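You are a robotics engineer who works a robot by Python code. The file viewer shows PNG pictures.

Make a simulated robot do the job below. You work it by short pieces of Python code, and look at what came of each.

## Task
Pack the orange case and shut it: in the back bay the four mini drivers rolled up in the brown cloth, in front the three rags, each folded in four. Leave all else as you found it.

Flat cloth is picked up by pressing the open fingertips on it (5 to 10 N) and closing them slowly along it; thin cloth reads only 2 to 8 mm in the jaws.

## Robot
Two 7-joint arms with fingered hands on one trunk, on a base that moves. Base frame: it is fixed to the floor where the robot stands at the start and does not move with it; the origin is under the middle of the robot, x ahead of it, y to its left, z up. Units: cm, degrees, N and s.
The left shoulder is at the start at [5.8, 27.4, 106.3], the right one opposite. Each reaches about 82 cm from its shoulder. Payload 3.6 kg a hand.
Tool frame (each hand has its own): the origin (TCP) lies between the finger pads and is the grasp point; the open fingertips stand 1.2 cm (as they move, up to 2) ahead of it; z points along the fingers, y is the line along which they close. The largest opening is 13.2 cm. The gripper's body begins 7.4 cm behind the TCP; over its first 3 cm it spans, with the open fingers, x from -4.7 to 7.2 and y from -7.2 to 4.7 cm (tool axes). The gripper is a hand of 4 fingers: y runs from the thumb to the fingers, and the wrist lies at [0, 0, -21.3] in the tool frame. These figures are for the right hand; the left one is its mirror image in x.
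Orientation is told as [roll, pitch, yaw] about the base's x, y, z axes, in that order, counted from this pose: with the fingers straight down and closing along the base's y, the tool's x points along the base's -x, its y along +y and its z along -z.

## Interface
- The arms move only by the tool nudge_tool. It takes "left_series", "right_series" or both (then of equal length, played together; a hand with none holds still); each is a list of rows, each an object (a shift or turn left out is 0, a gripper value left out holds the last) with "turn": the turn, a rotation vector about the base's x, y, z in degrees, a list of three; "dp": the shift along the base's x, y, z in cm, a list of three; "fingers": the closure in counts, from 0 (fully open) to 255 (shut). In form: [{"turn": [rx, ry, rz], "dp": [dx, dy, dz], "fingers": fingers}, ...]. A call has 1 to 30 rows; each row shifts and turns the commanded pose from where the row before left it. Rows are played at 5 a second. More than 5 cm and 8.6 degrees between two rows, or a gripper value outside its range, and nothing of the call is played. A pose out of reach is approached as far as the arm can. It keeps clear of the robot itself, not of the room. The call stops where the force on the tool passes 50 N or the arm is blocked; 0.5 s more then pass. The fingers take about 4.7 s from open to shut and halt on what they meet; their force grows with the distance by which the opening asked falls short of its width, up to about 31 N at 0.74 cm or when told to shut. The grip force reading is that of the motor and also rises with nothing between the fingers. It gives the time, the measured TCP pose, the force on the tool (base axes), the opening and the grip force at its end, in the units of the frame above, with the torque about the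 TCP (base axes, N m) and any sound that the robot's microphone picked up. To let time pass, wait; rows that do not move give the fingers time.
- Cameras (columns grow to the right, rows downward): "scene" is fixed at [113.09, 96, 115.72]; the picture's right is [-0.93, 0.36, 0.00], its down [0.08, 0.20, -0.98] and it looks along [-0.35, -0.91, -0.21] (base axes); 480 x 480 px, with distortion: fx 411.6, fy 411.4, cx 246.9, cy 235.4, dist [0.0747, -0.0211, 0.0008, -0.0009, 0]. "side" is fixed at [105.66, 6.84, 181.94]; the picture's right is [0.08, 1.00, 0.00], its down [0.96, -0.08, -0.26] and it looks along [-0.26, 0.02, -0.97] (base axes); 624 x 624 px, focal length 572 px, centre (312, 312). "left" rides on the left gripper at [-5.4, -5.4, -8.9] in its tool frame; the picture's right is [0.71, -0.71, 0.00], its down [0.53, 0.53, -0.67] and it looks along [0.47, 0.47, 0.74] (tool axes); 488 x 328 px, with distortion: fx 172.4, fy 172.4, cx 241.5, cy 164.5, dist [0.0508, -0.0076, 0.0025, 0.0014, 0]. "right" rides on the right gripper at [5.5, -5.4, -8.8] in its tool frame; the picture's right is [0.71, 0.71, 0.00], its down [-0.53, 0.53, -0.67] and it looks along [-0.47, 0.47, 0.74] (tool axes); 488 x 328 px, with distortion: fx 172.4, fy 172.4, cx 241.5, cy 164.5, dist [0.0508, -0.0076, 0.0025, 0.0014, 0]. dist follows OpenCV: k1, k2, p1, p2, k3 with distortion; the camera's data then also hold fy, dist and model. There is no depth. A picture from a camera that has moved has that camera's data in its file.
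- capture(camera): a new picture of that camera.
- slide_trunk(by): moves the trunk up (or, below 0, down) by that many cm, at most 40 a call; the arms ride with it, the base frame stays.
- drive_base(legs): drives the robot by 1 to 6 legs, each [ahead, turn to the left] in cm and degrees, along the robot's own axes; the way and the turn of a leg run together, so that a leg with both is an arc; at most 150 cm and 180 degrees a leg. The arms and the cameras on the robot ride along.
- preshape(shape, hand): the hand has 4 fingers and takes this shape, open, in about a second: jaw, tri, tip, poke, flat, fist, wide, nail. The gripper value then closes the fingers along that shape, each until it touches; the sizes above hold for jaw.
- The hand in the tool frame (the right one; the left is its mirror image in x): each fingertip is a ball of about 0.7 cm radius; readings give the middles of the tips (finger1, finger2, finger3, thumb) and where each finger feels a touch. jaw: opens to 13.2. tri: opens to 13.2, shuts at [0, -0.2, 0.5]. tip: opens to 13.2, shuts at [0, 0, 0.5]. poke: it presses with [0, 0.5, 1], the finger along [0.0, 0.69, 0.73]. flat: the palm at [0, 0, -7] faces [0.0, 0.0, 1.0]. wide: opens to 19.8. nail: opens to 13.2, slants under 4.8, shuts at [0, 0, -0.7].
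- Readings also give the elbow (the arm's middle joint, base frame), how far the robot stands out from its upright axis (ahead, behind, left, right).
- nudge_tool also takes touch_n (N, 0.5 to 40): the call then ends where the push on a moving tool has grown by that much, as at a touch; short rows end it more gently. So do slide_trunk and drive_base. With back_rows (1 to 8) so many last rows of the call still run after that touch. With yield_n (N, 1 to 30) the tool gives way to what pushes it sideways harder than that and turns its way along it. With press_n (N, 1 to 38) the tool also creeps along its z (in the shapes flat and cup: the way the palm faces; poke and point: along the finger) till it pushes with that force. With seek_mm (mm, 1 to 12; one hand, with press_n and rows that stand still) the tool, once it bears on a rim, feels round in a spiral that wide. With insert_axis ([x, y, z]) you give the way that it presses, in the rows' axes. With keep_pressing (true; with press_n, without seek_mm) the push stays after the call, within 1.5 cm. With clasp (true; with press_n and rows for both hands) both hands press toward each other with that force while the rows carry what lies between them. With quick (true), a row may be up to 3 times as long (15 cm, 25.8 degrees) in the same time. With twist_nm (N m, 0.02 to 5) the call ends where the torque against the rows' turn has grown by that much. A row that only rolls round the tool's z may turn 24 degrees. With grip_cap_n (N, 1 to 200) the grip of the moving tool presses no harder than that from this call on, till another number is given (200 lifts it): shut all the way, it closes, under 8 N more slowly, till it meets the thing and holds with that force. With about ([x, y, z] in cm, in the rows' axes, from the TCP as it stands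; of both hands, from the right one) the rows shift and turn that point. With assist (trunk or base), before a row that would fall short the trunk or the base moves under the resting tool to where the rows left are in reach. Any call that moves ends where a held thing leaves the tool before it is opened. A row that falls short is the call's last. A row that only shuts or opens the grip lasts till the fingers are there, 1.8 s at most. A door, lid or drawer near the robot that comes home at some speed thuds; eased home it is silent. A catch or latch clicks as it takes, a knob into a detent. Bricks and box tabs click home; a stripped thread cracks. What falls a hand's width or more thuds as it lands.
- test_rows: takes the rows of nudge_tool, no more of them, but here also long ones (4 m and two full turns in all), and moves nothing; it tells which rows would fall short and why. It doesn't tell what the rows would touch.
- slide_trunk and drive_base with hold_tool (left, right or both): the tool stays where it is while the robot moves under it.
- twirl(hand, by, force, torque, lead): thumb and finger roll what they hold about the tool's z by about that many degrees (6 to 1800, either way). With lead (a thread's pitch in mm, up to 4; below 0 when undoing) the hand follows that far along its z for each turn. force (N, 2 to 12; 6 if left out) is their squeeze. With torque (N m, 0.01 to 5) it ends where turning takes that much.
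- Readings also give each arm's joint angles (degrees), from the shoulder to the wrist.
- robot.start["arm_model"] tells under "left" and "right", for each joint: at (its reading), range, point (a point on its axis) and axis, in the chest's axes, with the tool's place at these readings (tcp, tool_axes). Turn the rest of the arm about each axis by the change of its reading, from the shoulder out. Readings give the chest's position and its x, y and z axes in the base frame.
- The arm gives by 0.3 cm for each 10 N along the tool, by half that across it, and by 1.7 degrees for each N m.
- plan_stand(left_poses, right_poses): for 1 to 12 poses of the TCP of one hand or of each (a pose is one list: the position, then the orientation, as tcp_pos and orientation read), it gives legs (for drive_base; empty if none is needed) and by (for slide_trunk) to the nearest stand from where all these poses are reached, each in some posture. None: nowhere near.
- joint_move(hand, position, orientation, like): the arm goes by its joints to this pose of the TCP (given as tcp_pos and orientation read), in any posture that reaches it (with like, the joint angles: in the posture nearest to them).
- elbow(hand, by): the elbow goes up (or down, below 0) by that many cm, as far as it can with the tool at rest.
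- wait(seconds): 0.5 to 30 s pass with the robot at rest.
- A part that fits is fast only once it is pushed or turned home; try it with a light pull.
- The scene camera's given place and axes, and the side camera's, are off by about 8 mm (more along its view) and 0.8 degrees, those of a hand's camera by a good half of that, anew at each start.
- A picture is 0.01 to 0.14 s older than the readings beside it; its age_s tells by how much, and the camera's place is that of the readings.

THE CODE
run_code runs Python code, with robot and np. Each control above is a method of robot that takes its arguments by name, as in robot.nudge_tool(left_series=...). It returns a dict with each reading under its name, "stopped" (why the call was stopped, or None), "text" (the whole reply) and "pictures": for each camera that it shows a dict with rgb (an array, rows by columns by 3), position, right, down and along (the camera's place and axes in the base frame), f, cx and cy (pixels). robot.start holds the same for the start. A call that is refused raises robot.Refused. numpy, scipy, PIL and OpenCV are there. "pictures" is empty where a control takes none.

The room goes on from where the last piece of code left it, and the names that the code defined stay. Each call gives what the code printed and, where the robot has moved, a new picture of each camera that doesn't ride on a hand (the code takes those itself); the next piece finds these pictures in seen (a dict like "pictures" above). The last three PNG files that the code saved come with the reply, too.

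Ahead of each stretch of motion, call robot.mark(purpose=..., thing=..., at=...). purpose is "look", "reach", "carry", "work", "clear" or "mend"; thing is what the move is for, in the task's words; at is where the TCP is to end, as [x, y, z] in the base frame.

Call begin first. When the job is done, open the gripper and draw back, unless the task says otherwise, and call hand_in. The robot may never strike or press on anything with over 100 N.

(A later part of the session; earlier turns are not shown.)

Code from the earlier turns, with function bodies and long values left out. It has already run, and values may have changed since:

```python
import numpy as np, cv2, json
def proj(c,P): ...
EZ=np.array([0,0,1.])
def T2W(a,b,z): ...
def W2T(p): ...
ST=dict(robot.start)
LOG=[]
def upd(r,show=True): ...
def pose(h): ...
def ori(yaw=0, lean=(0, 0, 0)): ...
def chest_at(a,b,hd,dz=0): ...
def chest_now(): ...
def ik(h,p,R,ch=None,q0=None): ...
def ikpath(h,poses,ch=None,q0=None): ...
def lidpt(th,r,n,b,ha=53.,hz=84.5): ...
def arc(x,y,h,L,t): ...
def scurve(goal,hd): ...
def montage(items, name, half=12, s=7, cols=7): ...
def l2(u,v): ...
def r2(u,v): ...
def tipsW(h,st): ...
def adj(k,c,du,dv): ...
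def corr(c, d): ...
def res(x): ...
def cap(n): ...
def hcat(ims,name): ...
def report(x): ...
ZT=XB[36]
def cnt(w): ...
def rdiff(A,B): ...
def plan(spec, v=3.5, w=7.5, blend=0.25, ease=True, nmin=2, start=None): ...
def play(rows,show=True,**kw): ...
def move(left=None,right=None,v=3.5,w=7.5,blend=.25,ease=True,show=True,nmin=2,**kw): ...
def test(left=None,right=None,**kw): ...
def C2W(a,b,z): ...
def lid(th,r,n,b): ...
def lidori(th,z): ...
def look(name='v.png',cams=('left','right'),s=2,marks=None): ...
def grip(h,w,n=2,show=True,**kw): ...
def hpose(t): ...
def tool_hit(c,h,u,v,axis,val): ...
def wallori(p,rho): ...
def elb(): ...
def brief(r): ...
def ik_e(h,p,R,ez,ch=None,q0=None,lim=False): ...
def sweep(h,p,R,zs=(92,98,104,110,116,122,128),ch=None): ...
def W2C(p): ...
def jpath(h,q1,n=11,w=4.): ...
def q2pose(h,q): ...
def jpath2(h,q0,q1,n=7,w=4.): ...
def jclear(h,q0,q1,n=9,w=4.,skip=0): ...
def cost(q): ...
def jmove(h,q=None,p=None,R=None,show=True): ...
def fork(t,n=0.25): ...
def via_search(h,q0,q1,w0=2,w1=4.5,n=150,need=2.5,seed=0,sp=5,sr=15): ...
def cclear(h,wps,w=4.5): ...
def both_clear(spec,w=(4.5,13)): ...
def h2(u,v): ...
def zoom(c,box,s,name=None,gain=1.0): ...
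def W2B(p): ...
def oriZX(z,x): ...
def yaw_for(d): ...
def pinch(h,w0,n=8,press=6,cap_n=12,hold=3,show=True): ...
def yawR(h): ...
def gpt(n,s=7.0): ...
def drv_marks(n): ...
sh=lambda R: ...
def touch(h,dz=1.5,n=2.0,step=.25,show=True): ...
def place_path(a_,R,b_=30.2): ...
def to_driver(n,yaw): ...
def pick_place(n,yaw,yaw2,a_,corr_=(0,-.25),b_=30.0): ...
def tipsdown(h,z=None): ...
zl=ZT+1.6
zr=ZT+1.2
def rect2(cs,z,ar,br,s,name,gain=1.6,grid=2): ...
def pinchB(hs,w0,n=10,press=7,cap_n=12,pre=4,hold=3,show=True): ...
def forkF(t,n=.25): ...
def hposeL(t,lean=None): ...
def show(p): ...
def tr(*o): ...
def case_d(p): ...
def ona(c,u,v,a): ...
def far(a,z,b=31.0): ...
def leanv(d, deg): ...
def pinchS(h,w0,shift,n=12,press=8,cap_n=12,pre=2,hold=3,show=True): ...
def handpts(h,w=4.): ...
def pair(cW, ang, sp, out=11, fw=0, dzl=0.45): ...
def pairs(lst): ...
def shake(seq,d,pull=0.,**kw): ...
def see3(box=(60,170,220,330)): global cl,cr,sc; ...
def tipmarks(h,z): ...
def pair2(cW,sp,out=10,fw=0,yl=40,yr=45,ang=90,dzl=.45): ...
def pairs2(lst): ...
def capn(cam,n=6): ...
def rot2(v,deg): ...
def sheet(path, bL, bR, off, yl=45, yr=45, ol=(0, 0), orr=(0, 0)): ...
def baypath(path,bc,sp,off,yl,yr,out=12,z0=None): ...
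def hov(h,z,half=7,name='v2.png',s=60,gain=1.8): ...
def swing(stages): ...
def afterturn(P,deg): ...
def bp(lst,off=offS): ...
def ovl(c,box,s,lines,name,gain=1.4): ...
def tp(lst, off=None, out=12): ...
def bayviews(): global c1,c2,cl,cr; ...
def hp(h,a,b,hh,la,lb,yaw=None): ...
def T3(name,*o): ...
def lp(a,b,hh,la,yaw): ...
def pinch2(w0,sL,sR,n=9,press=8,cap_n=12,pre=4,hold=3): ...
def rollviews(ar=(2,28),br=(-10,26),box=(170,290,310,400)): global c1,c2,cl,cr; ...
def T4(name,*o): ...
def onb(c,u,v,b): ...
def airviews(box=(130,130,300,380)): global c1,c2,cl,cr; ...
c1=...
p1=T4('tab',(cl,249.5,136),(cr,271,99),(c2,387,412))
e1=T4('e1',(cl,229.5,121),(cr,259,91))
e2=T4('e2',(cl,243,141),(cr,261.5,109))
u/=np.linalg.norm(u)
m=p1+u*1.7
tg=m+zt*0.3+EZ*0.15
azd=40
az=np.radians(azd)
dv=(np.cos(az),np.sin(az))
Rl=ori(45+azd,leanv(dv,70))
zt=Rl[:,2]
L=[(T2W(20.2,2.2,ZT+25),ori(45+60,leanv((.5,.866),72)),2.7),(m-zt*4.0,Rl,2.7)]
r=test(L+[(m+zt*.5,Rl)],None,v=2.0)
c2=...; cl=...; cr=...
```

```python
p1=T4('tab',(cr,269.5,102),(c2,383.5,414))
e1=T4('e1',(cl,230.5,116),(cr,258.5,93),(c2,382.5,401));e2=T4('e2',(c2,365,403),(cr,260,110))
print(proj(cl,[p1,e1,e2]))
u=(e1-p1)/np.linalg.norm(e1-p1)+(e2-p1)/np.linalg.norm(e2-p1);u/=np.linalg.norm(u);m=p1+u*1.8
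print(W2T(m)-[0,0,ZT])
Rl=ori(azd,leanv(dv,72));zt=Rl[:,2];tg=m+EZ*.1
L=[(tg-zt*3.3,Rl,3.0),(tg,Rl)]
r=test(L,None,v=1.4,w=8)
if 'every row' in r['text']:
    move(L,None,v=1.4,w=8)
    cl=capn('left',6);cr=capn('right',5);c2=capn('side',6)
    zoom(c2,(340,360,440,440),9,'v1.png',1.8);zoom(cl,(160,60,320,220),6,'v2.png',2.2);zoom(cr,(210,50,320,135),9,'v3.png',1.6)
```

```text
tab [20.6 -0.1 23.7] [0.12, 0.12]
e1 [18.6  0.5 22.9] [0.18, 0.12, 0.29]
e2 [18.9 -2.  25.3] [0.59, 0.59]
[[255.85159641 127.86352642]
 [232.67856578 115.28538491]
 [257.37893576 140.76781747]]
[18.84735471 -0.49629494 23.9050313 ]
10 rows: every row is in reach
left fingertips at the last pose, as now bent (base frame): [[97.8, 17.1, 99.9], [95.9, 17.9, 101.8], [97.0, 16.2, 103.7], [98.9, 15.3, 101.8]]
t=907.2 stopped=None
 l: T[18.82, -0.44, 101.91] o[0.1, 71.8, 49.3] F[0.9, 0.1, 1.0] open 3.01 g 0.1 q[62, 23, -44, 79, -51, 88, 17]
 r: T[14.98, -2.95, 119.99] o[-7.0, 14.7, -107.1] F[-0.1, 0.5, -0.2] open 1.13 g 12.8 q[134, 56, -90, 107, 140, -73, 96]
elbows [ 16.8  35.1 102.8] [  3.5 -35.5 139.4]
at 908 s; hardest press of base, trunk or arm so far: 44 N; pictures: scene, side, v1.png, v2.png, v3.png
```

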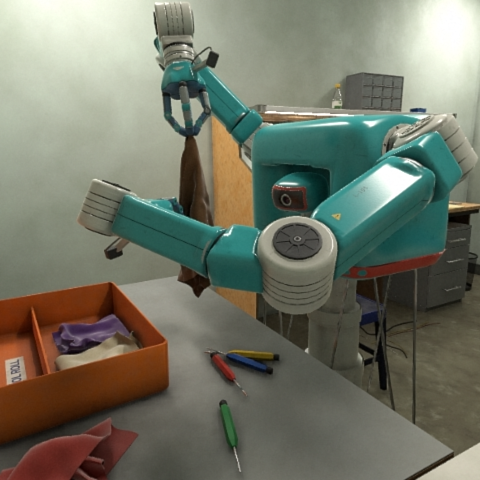

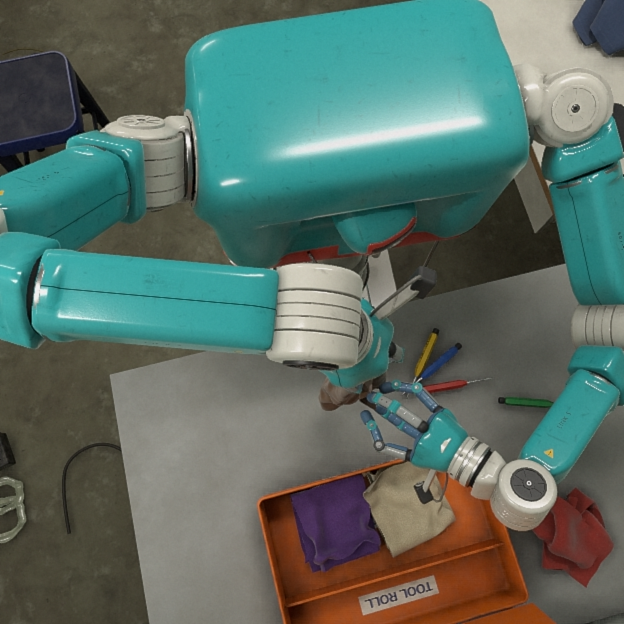

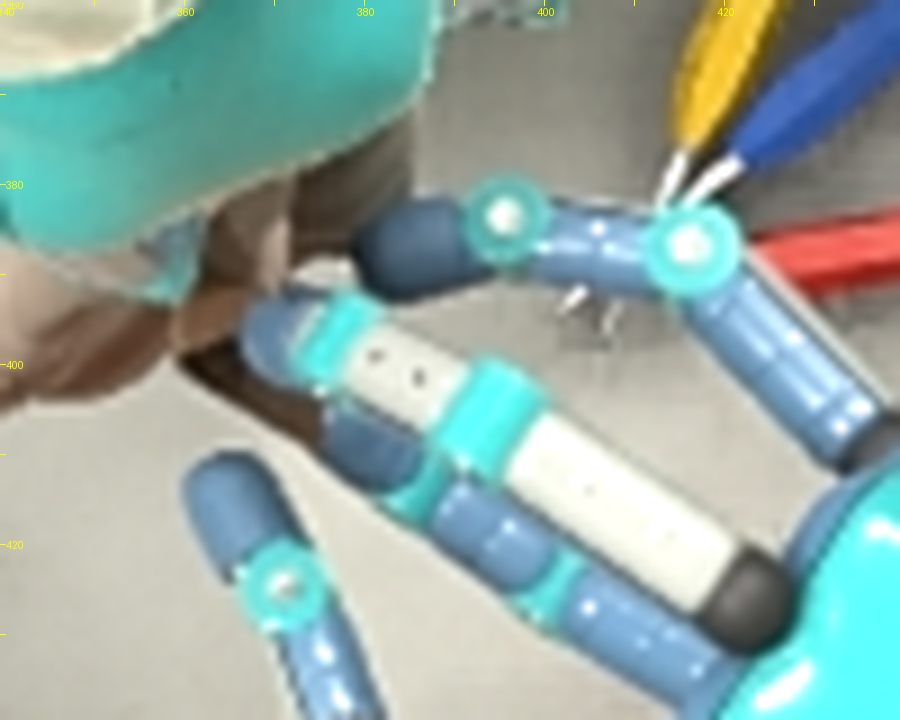

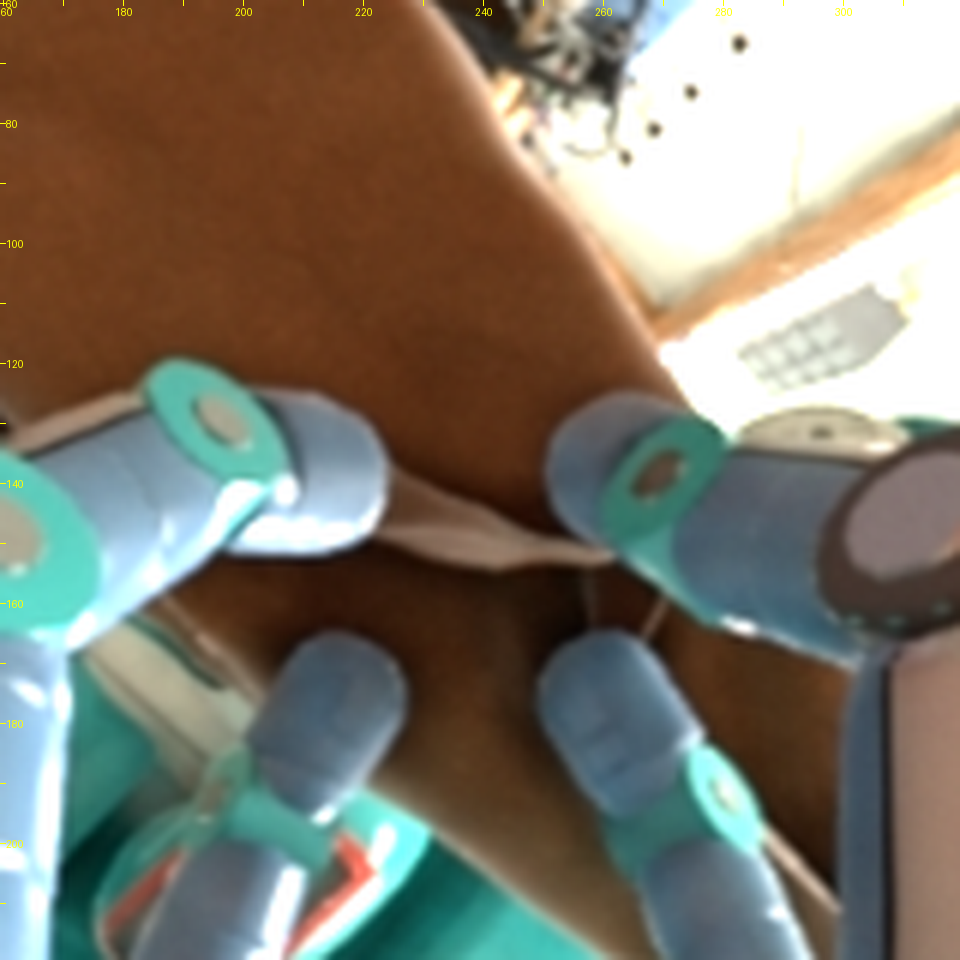

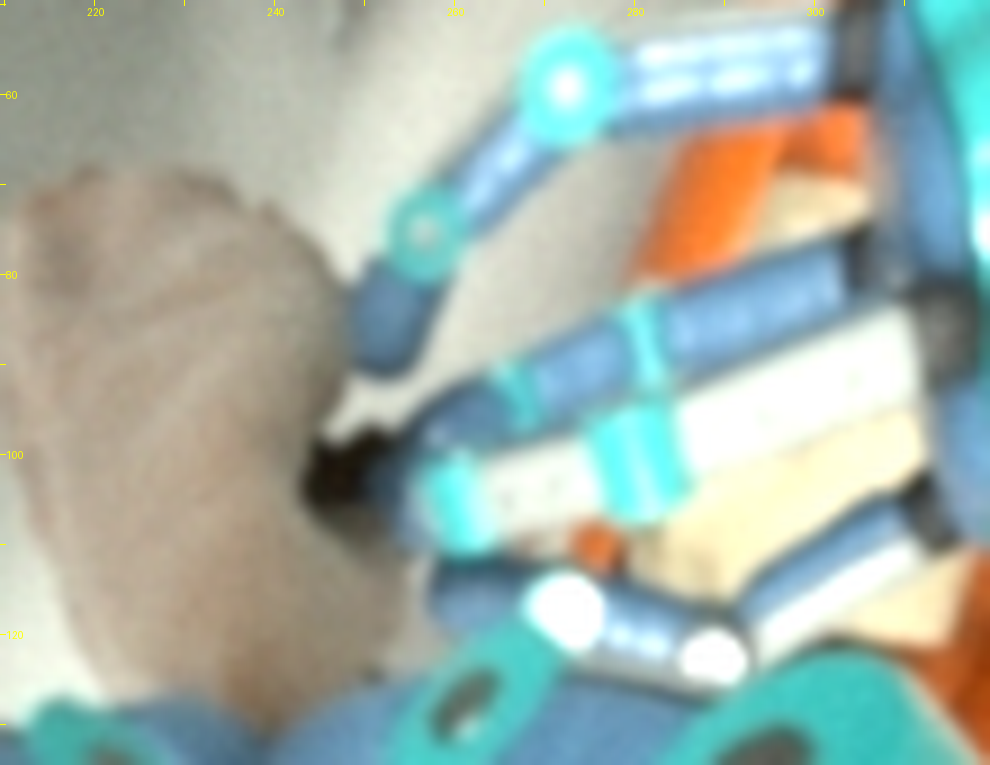

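```python
d=(zt*0.08).tolist()
rows=[{'fingers':cnt(3.0*(1-(k+1)/7)),'dp':d if k<5 else [0,0,0]} for k in range(7)]+[{'dp':[0,0,0]}]*2
upd(robot.nudge_tool(left_series=rows,grip_cap_n=13))
cl=capn('left',6);cr=capn('right',5);c2=capn('side',6)
zoom(c2,(340,360,440,440),9,'v1.png',1.8);zoom(cl,(160,60,320,220),6,'v2.png',2.2);zoom(cr,(210,50,320,135),9,'v3.png',1.6);print(ST['left_fingertips'])
```

```text
t=910.2 stopped=None
 l: T[18.6, -0.74, 101.72] o[0.2, 71.8, 49.4] F[0.6, 0.3, 1.2] open 1.22 g 12.7 q[62, 23, -45, 79, -51, 87, 17]
 r: T[14.98, -2.96, 119.99] o[-7.0, 14.7, -107.1] F[-0.2, 0.4, -0.2] open 1.13 g 13.4 q[134, 56, -90, 107, 140, -73, 96]
  left_mean force: [0.7, 0.28, 1.17]
  right_mean force: [-0.17, 0.48, -0.16]
elbows [ 16.8  34.9 102.6] [  3.5 -35.5 139.4]
[[-0.56, -0.02, 0.03], [0.01, 0.66, 0.1], [0.67, 0.02, 0.16], [-0.05, -0.69, 0.27]]
at 911 s; hardest press of base, trunk or arm so far: 44 N; pictures: scene, side, v1.png, v2.png, v3.png
```

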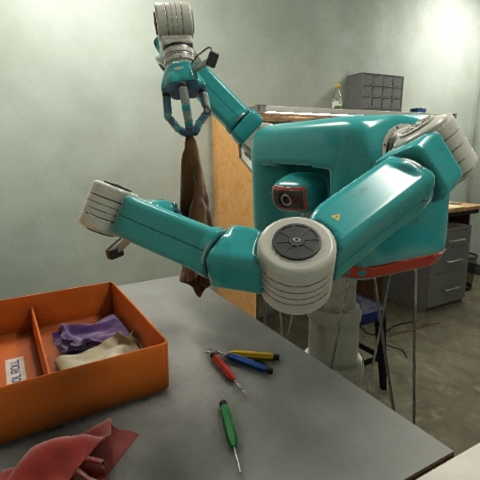

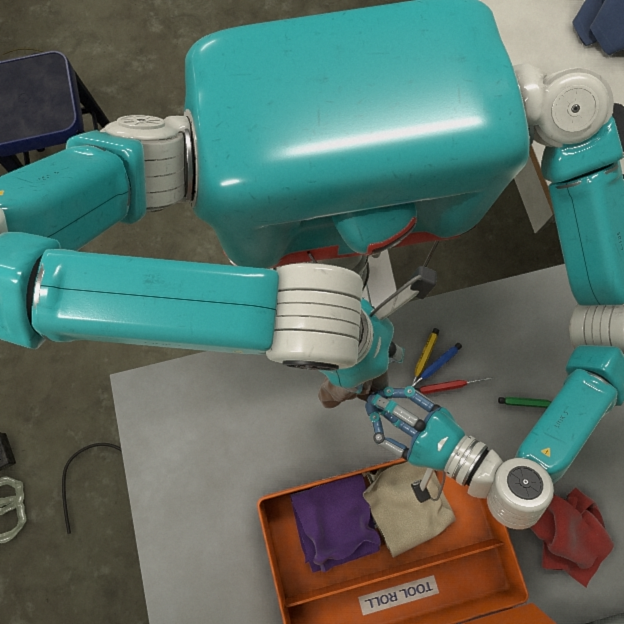

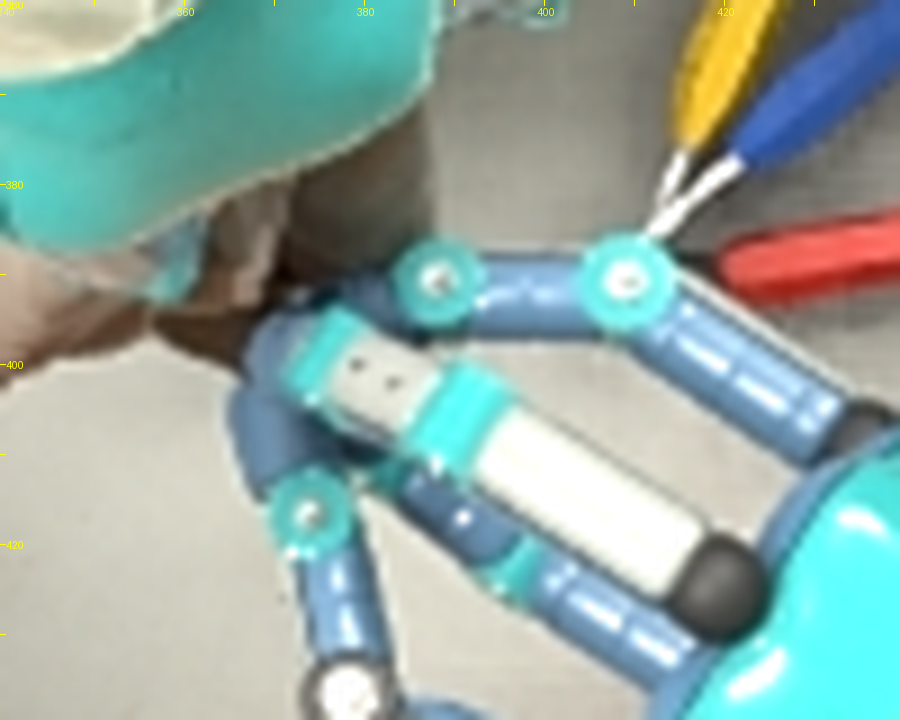

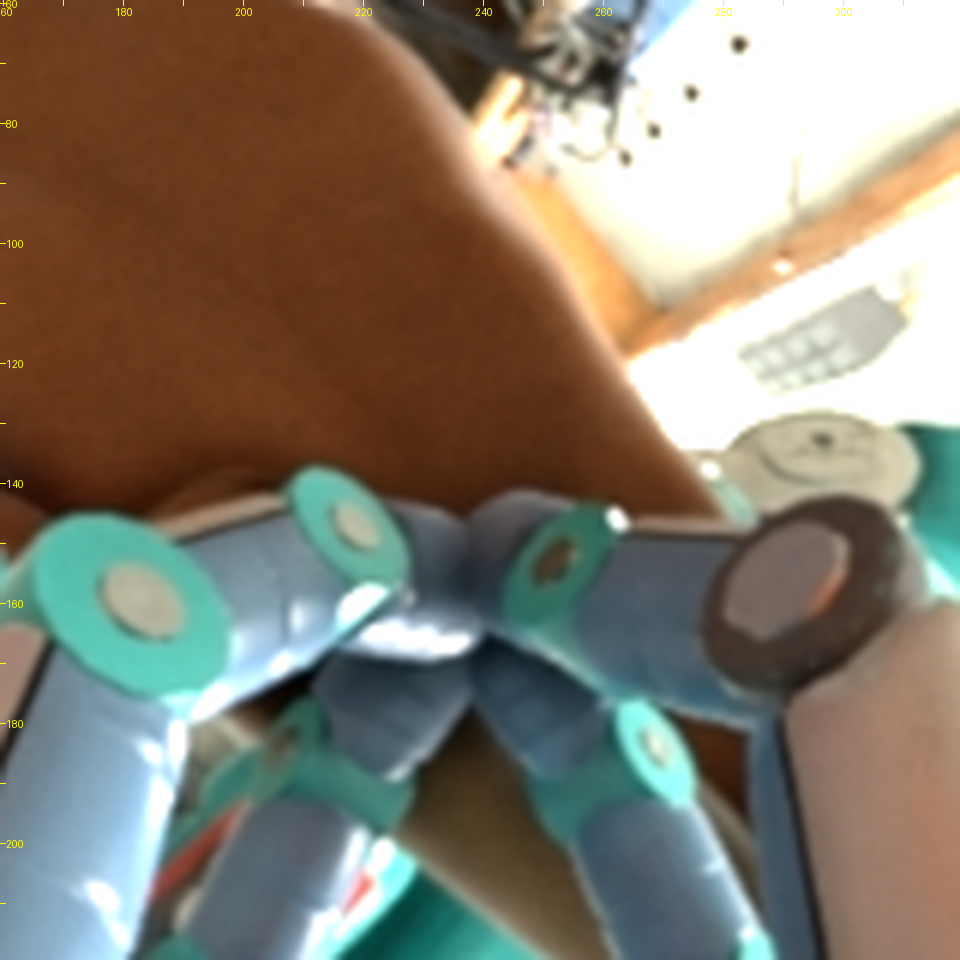

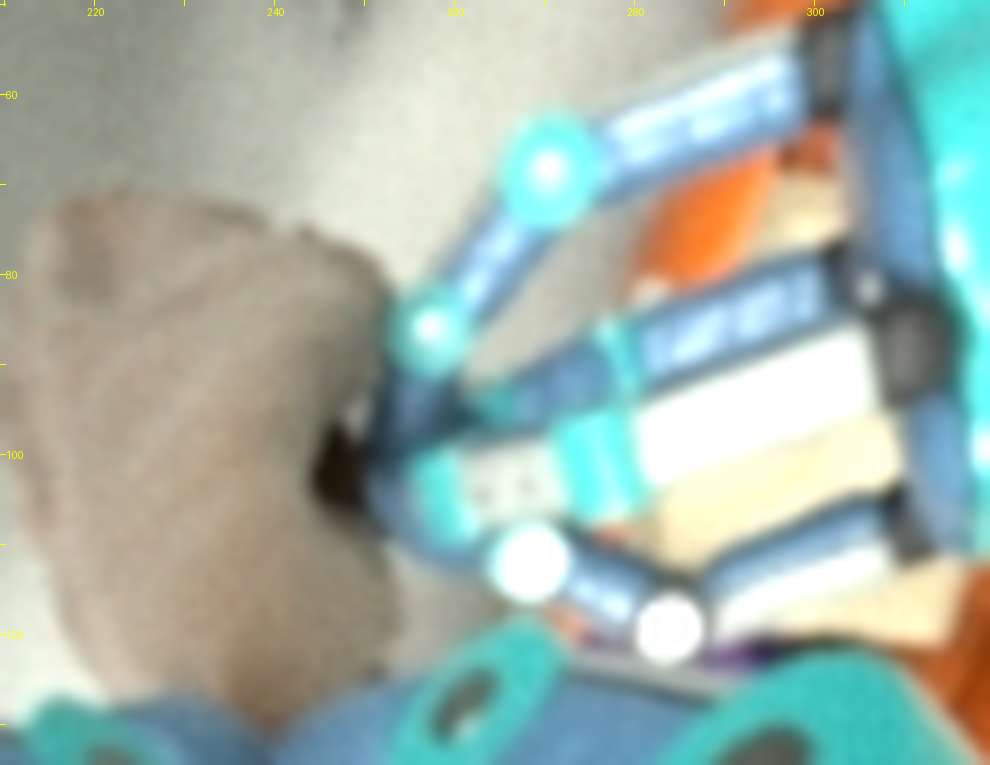

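```python
L,R=swing([(15,-6.5,117.5,56,58,18.8,38,62,-110,18),(15,-11.5,113.5,29,80,19.0,40,45,-100,20),(15,-16,110.5,0,90,19.6,45,28,-90,22)])
r=test(L,R,v=2.2,w=5);both_clear({'left':L,'right':R},(1.2,1.2))
if 'every row' in r['text']:
    robot.mark(purpose='mend',thing='brown cloth: spread it between both hands',at=L[-1][0].round(1).tolist())
    move(L,R,v=2.2,w=5);airviews((130,140,300,370))
```

```text
16 rows: every row is in reach
left fingertips at the last pose, as now bent (base frame): [[93.5, 20.7, 110.7], [92.7, 20.7, 110.6], [92.8, 19.8, 111.0], [93.8, 19.9, 111.0]]
right fingertips at the last pose, as now bent (base frame): [[96.2, 1.9, 110.5], [97.1, 1.3, 110.2], [96.4, 0.6, 109.9], [95.5, 1.1, 110.2]]
min hands, caseL, caseR, tableL, tableR [12.5 11.6 25.5 19.7 31. ]
t=914.8 stopped=None
 l: T[14.98, 3.56, 110.95] o[-20.7, 19.5, 50.6] F[0.3, 0.0, 0.8] open 1.1 g 13.0 q[87, 42, -47, 121, -80, 83, 58]
 r: T[15.02, -16.0, 110.44] o[-0.1, 21.8, -80.8] F[-0.1, 0.6, -0.1] open 1.1 g 13.1 q[115, 81, -90, 126, 130, -66, 58]
elbows [ 18.6  40.3 119.2] [ -1.4 -47.8 131.4]
at 917 s; hardest press of base, trunk or arm so far: 44 N; pictures: scene, side, v1.png, v3.png, v2.png
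```

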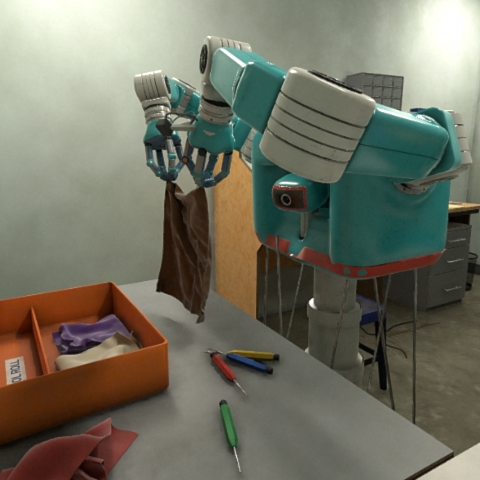

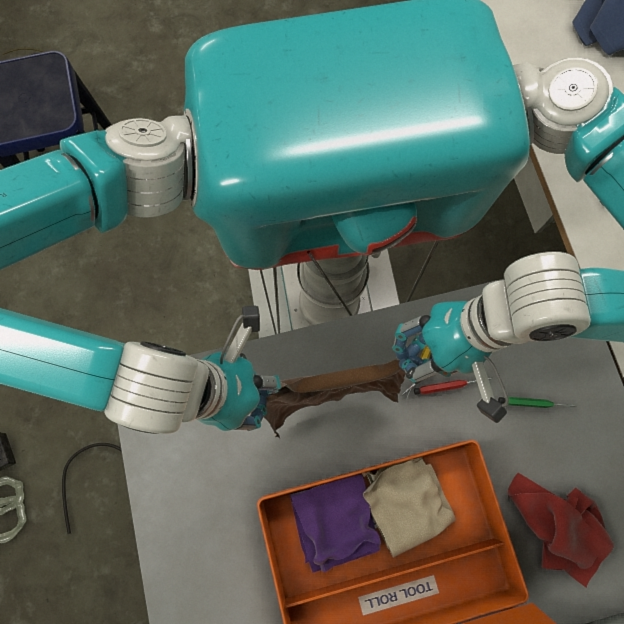

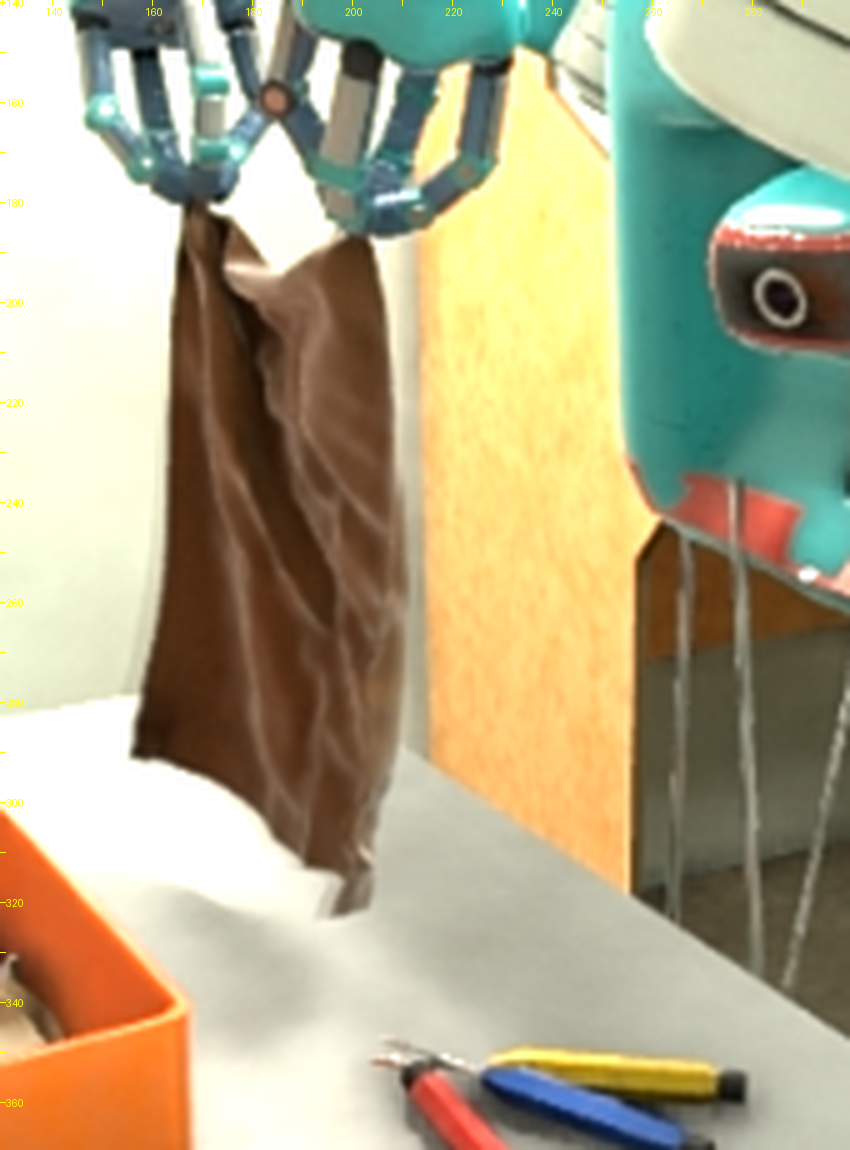

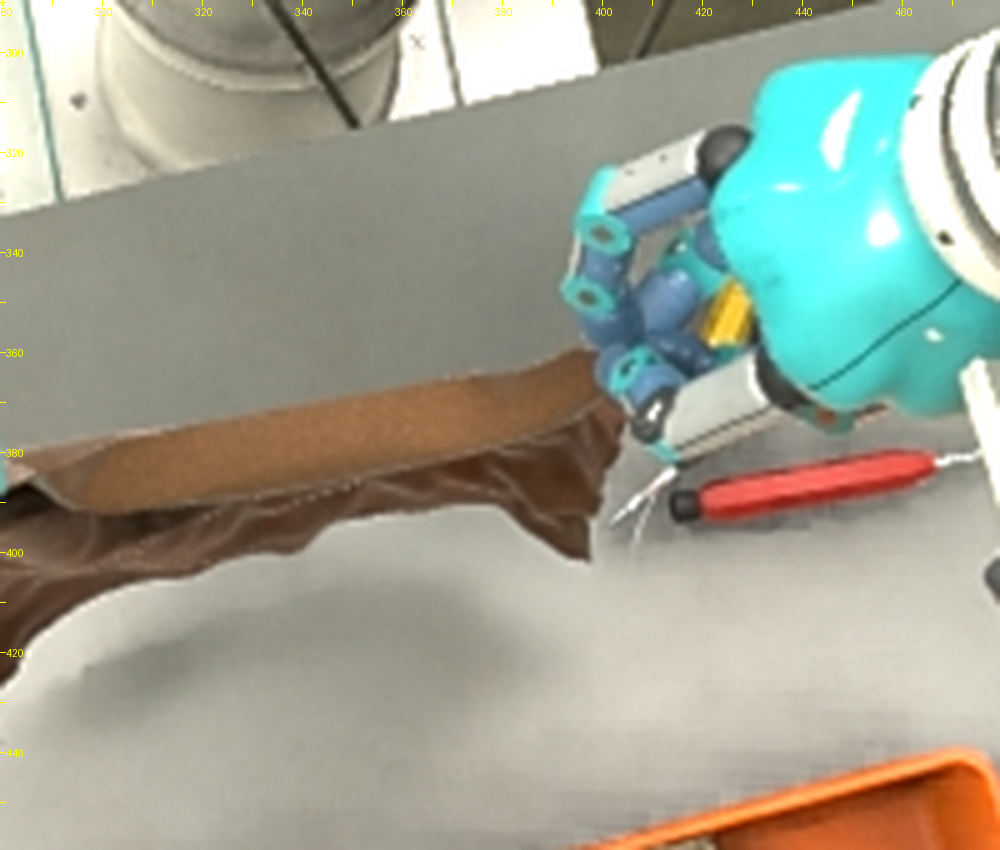

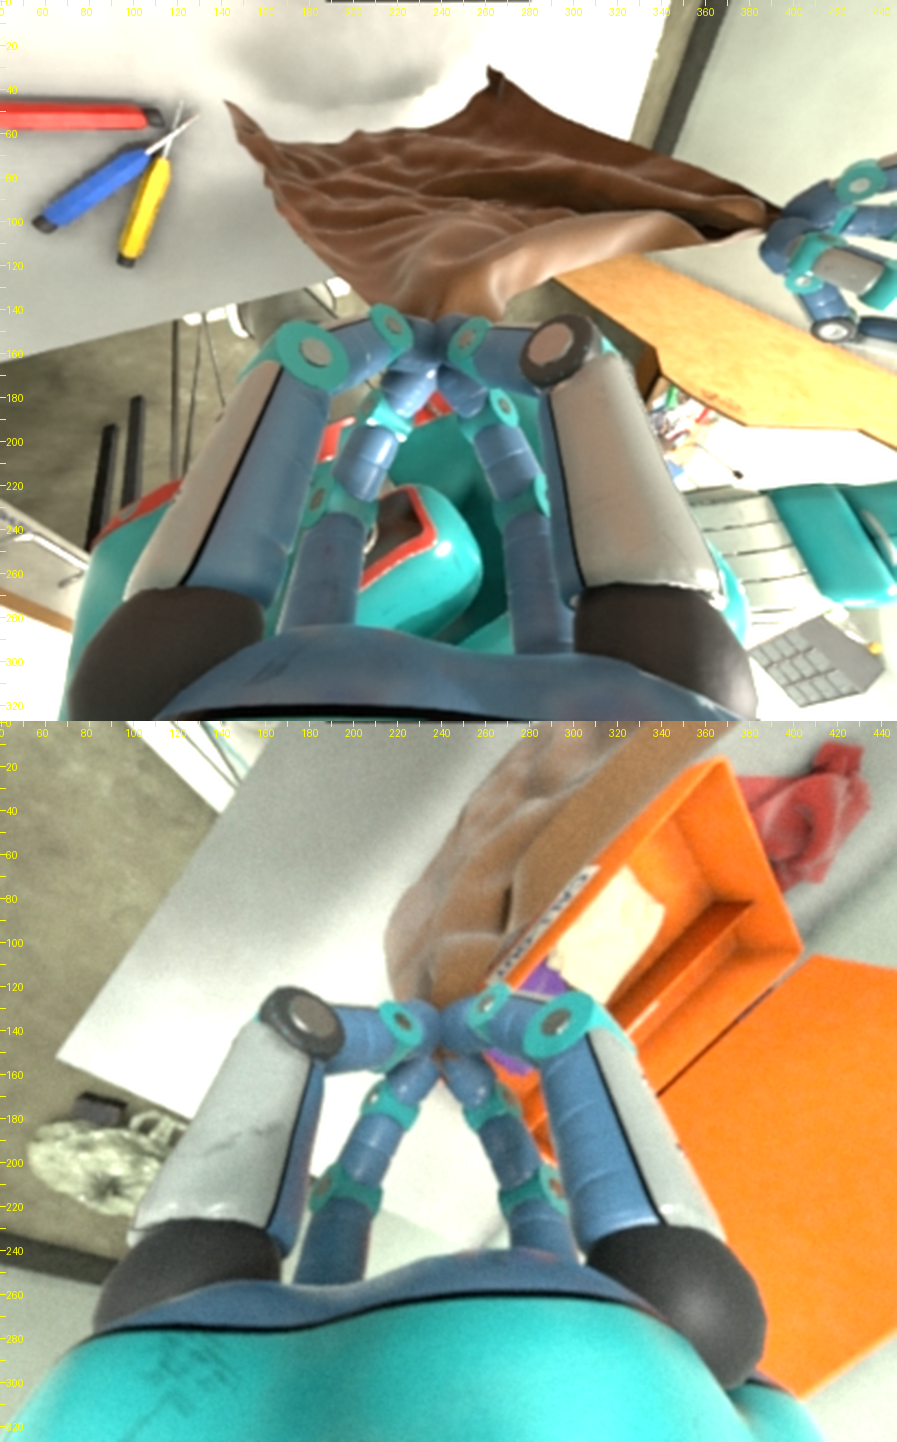

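```python
bl=T4('BL',(c1,193,323),(cl,142,45),(c2,397.5,401.5));br_=T4('BR',(c1,156,291),(cl,262,29),(c2,279,437))
print(np.linalg.norm(bl-br_),np.linalg.norm(bl-pose('left')[0]),np.linalg.norm(br_-pose('right')[0]))
```

```text
BL [18.3  5.4  5.7] [0.32, 0.23, 0.26]
BR [ 19.2 -15.6   5.9] [0.04, 0.19, 0.15]
20.973893967404553 27.66662070967803 27.002854311458297
at 917 s; hardest press of base, trunk or arm so far: 44 N; pictures: none, as the robot has not moved
```

```python
def sh(path,bL=3.3,bR=-17.6,yl=45,yr=-90):
    L=[];R=[]
    for a,h,aw,ol in path:
        vl=np.array([aw,ol]);vr=np.array([aw,-ol*.8])
        L.append((T2W(a,bL,zl+h),ori(yl,leanv(vl,np.linalg.norm(vl)))));R.append((T2W(a,bR,zr+h),ori(yr,leanv(vr,np.linalg.norm(vr)))))
    return L,R
P1=[(20.8,28.2,0,26),(20.3,25.8,0,25),(16.5,23.3,0,24),(11.5,18.6,2,22),(6.0,12.6,10,20)]
P2=[(1.2,7.0,22,16),(-2.2,3.0,28,14),(-3.4,1.4,30,14)]
L,R=sh(P1+P2)
r=test(L,R,v=2.2,w=5);both_clear({'left':L,'right':R},(1.2,1.2))
if 'every row' in r['text']:
    L,R=sh(P1)
    robot.mark(purpose='carry',thing='brown cloth: lay it flat on the table',at=T2W(-3.4,3.3,zl+1.4).round(1).tolist())
    move(L,R,v=2.2,w=5);rollviews((-4,28),(-24,12),(130,230,300,370))
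```

```text
22 rows: every row is in reach
left fingertips at the last pose, as now bent (base frame): [[75.3, 17.6, 80.6], [74.5, 17.6, 80.9], [74.7, 16.7, 81.1], [75.5, 16.7, 80.5]]
right fingertips at the last pose, as now bent (base frame): [[78.1, -2.6, 80.4], [78.9, -3.2, 79.9], [78.3, -3.9, 80.2], [77.5, -3.5, 80.7]]
min hands, caseL, caseR, tableL, tableR [13.7 13.9 17.3  1.2  0.8]
t=920.5 stopped=None
 l: T[5.91, 3.41, 92.09] o[-7.4, 21.1, 52.6] F[0.4, 0.3, 1.0] open 1.1 g 12.9 q[71, 32, -67, 132, -100, 78, 68]
 r: T[5.9, -17.58, 91.74] o[-10.1, 16.0, -82.6] F[-0.2, 0.4, 0.1] open 1.1 g 12.7 q[98, 76, -107, 143, 100, -50, 72]
elbows [ 18.2  37.9 107.6] [  2.3 -48.3 125.2]
at 921 s; hardest press of base, trunk or arm so far: 44 N; pictures: scene, side, v1.png, v2.png, v3.png
```

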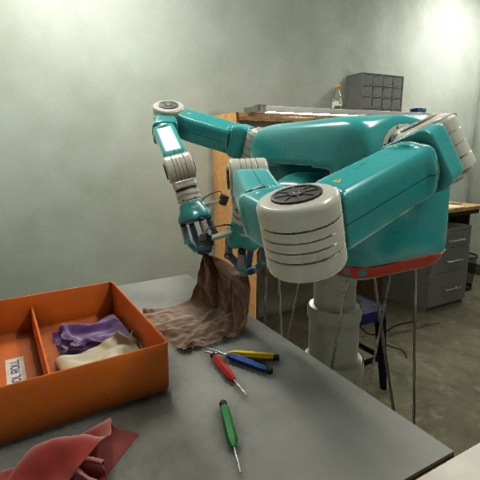

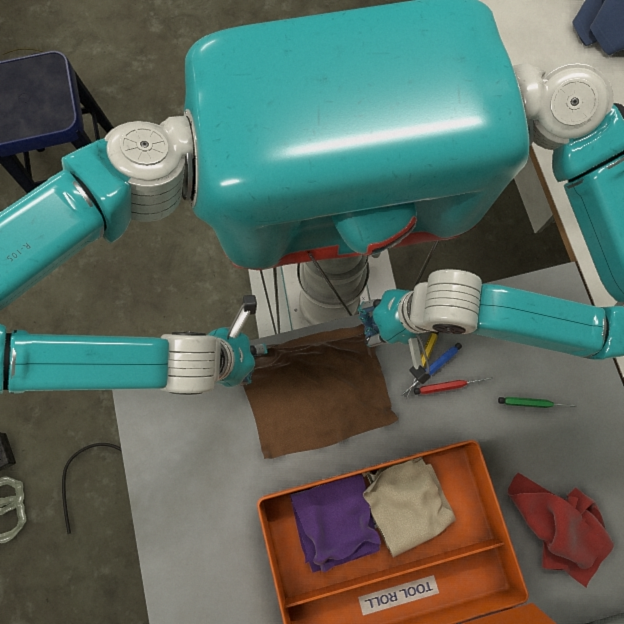

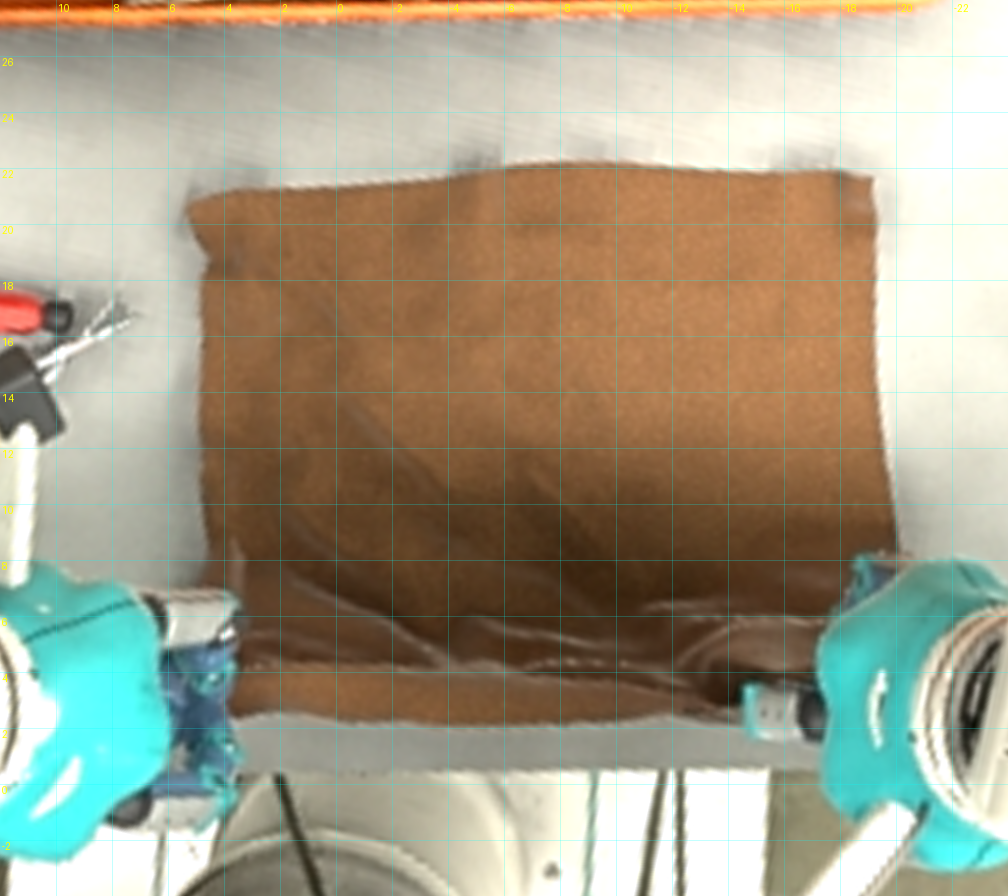

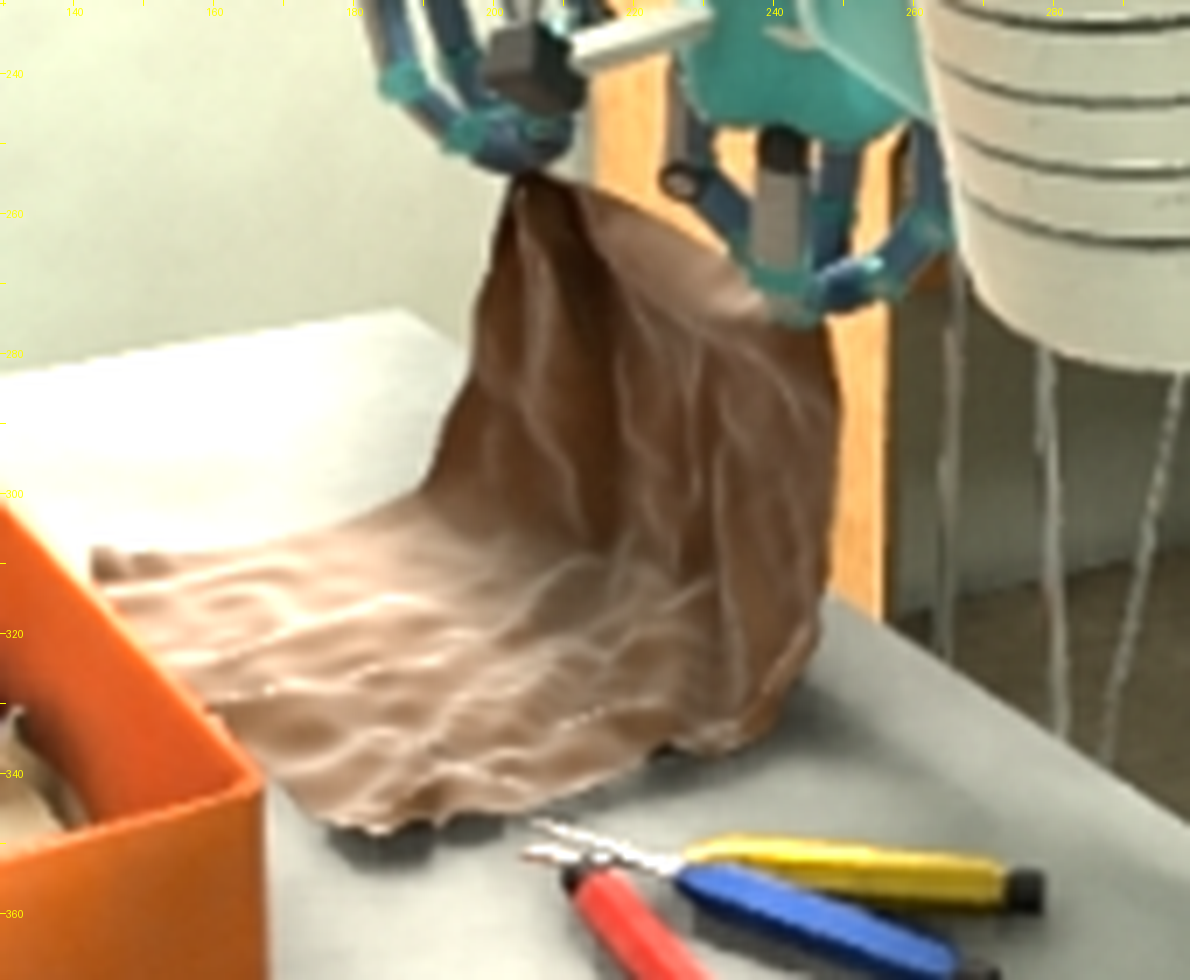

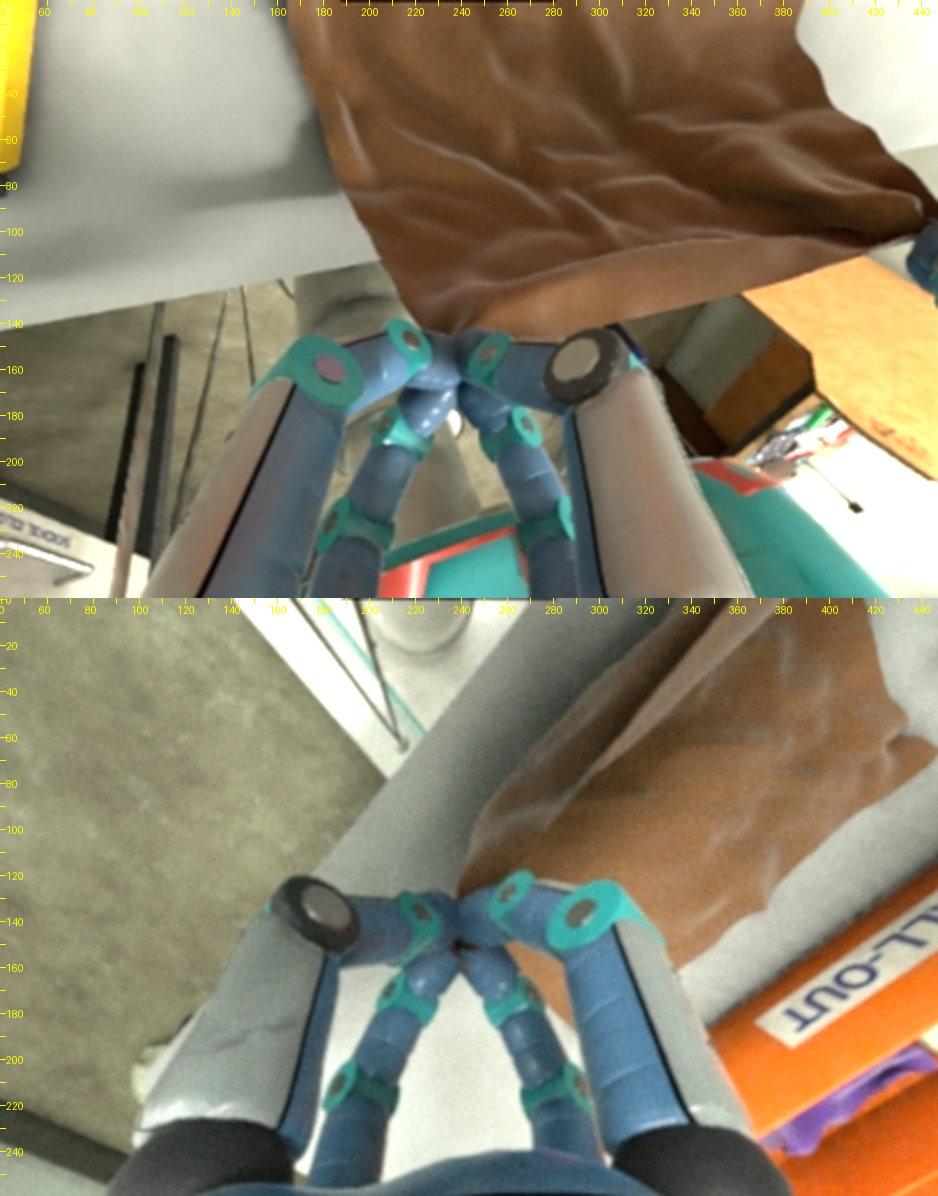

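```python
import types
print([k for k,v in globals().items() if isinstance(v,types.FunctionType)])
sh_=[(l.get('time'),l.get('left_shape'),l.get('right_shape'),l.get('left_opening'),l.get('right_opening')) for l in LOG]
prev=None
for s in sh_:
    if (s[1],s[2])!=prev: print(s);prev=(s[1],s[2])
P2=[(1.0,7.6,24,16),(-3.2,3.4,32,12),(-5.4,0.8,36,10)]
L,R=sh(P2)
r=test(L,R,v=2.2,w=5);both_clear({'left':L,'right':R},(1.2,1.2))
```

```text
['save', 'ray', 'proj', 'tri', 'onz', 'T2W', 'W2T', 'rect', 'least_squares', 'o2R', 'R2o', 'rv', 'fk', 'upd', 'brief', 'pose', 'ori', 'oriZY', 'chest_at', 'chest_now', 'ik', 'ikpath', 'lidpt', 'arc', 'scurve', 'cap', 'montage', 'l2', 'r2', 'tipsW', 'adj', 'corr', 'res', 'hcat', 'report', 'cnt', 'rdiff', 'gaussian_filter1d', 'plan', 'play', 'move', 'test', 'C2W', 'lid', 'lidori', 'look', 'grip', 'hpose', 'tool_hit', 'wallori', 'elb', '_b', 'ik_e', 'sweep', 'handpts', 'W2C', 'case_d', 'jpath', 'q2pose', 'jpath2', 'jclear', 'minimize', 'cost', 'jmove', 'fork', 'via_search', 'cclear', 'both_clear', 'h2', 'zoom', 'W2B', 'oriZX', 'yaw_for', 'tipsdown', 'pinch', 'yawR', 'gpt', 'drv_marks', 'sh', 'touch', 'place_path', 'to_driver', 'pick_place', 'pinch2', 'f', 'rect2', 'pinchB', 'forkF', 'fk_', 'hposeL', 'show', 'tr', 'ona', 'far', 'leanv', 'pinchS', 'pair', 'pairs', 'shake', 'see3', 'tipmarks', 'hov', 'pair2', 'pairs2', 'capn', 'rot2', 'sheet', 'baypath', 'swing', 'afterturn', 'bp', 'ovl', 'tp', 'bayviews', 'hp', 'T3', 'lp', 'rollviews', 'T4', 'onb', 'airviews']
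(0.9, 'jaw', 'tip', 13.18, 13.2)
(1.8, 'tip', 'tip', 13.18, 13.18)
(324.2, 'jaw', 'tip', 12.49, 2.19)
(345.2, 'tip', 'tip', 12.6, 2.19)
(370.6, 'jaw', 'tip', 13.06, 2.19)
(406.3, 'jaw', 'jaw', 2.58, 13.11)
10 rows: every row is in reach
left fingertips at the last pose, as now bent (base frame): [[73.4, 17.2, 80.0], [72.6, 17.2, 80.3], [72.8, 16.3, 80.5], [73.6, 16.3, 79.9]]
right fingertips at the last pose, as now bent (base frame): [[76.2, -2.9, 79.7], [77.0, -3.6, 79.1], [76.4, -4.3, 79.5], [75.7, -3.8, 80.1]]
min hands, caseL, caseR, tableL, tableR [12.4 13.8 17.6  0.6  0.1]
at 921 s; hardest press of base, trunk or arm so far: 44 N; pictures: scene, side
```

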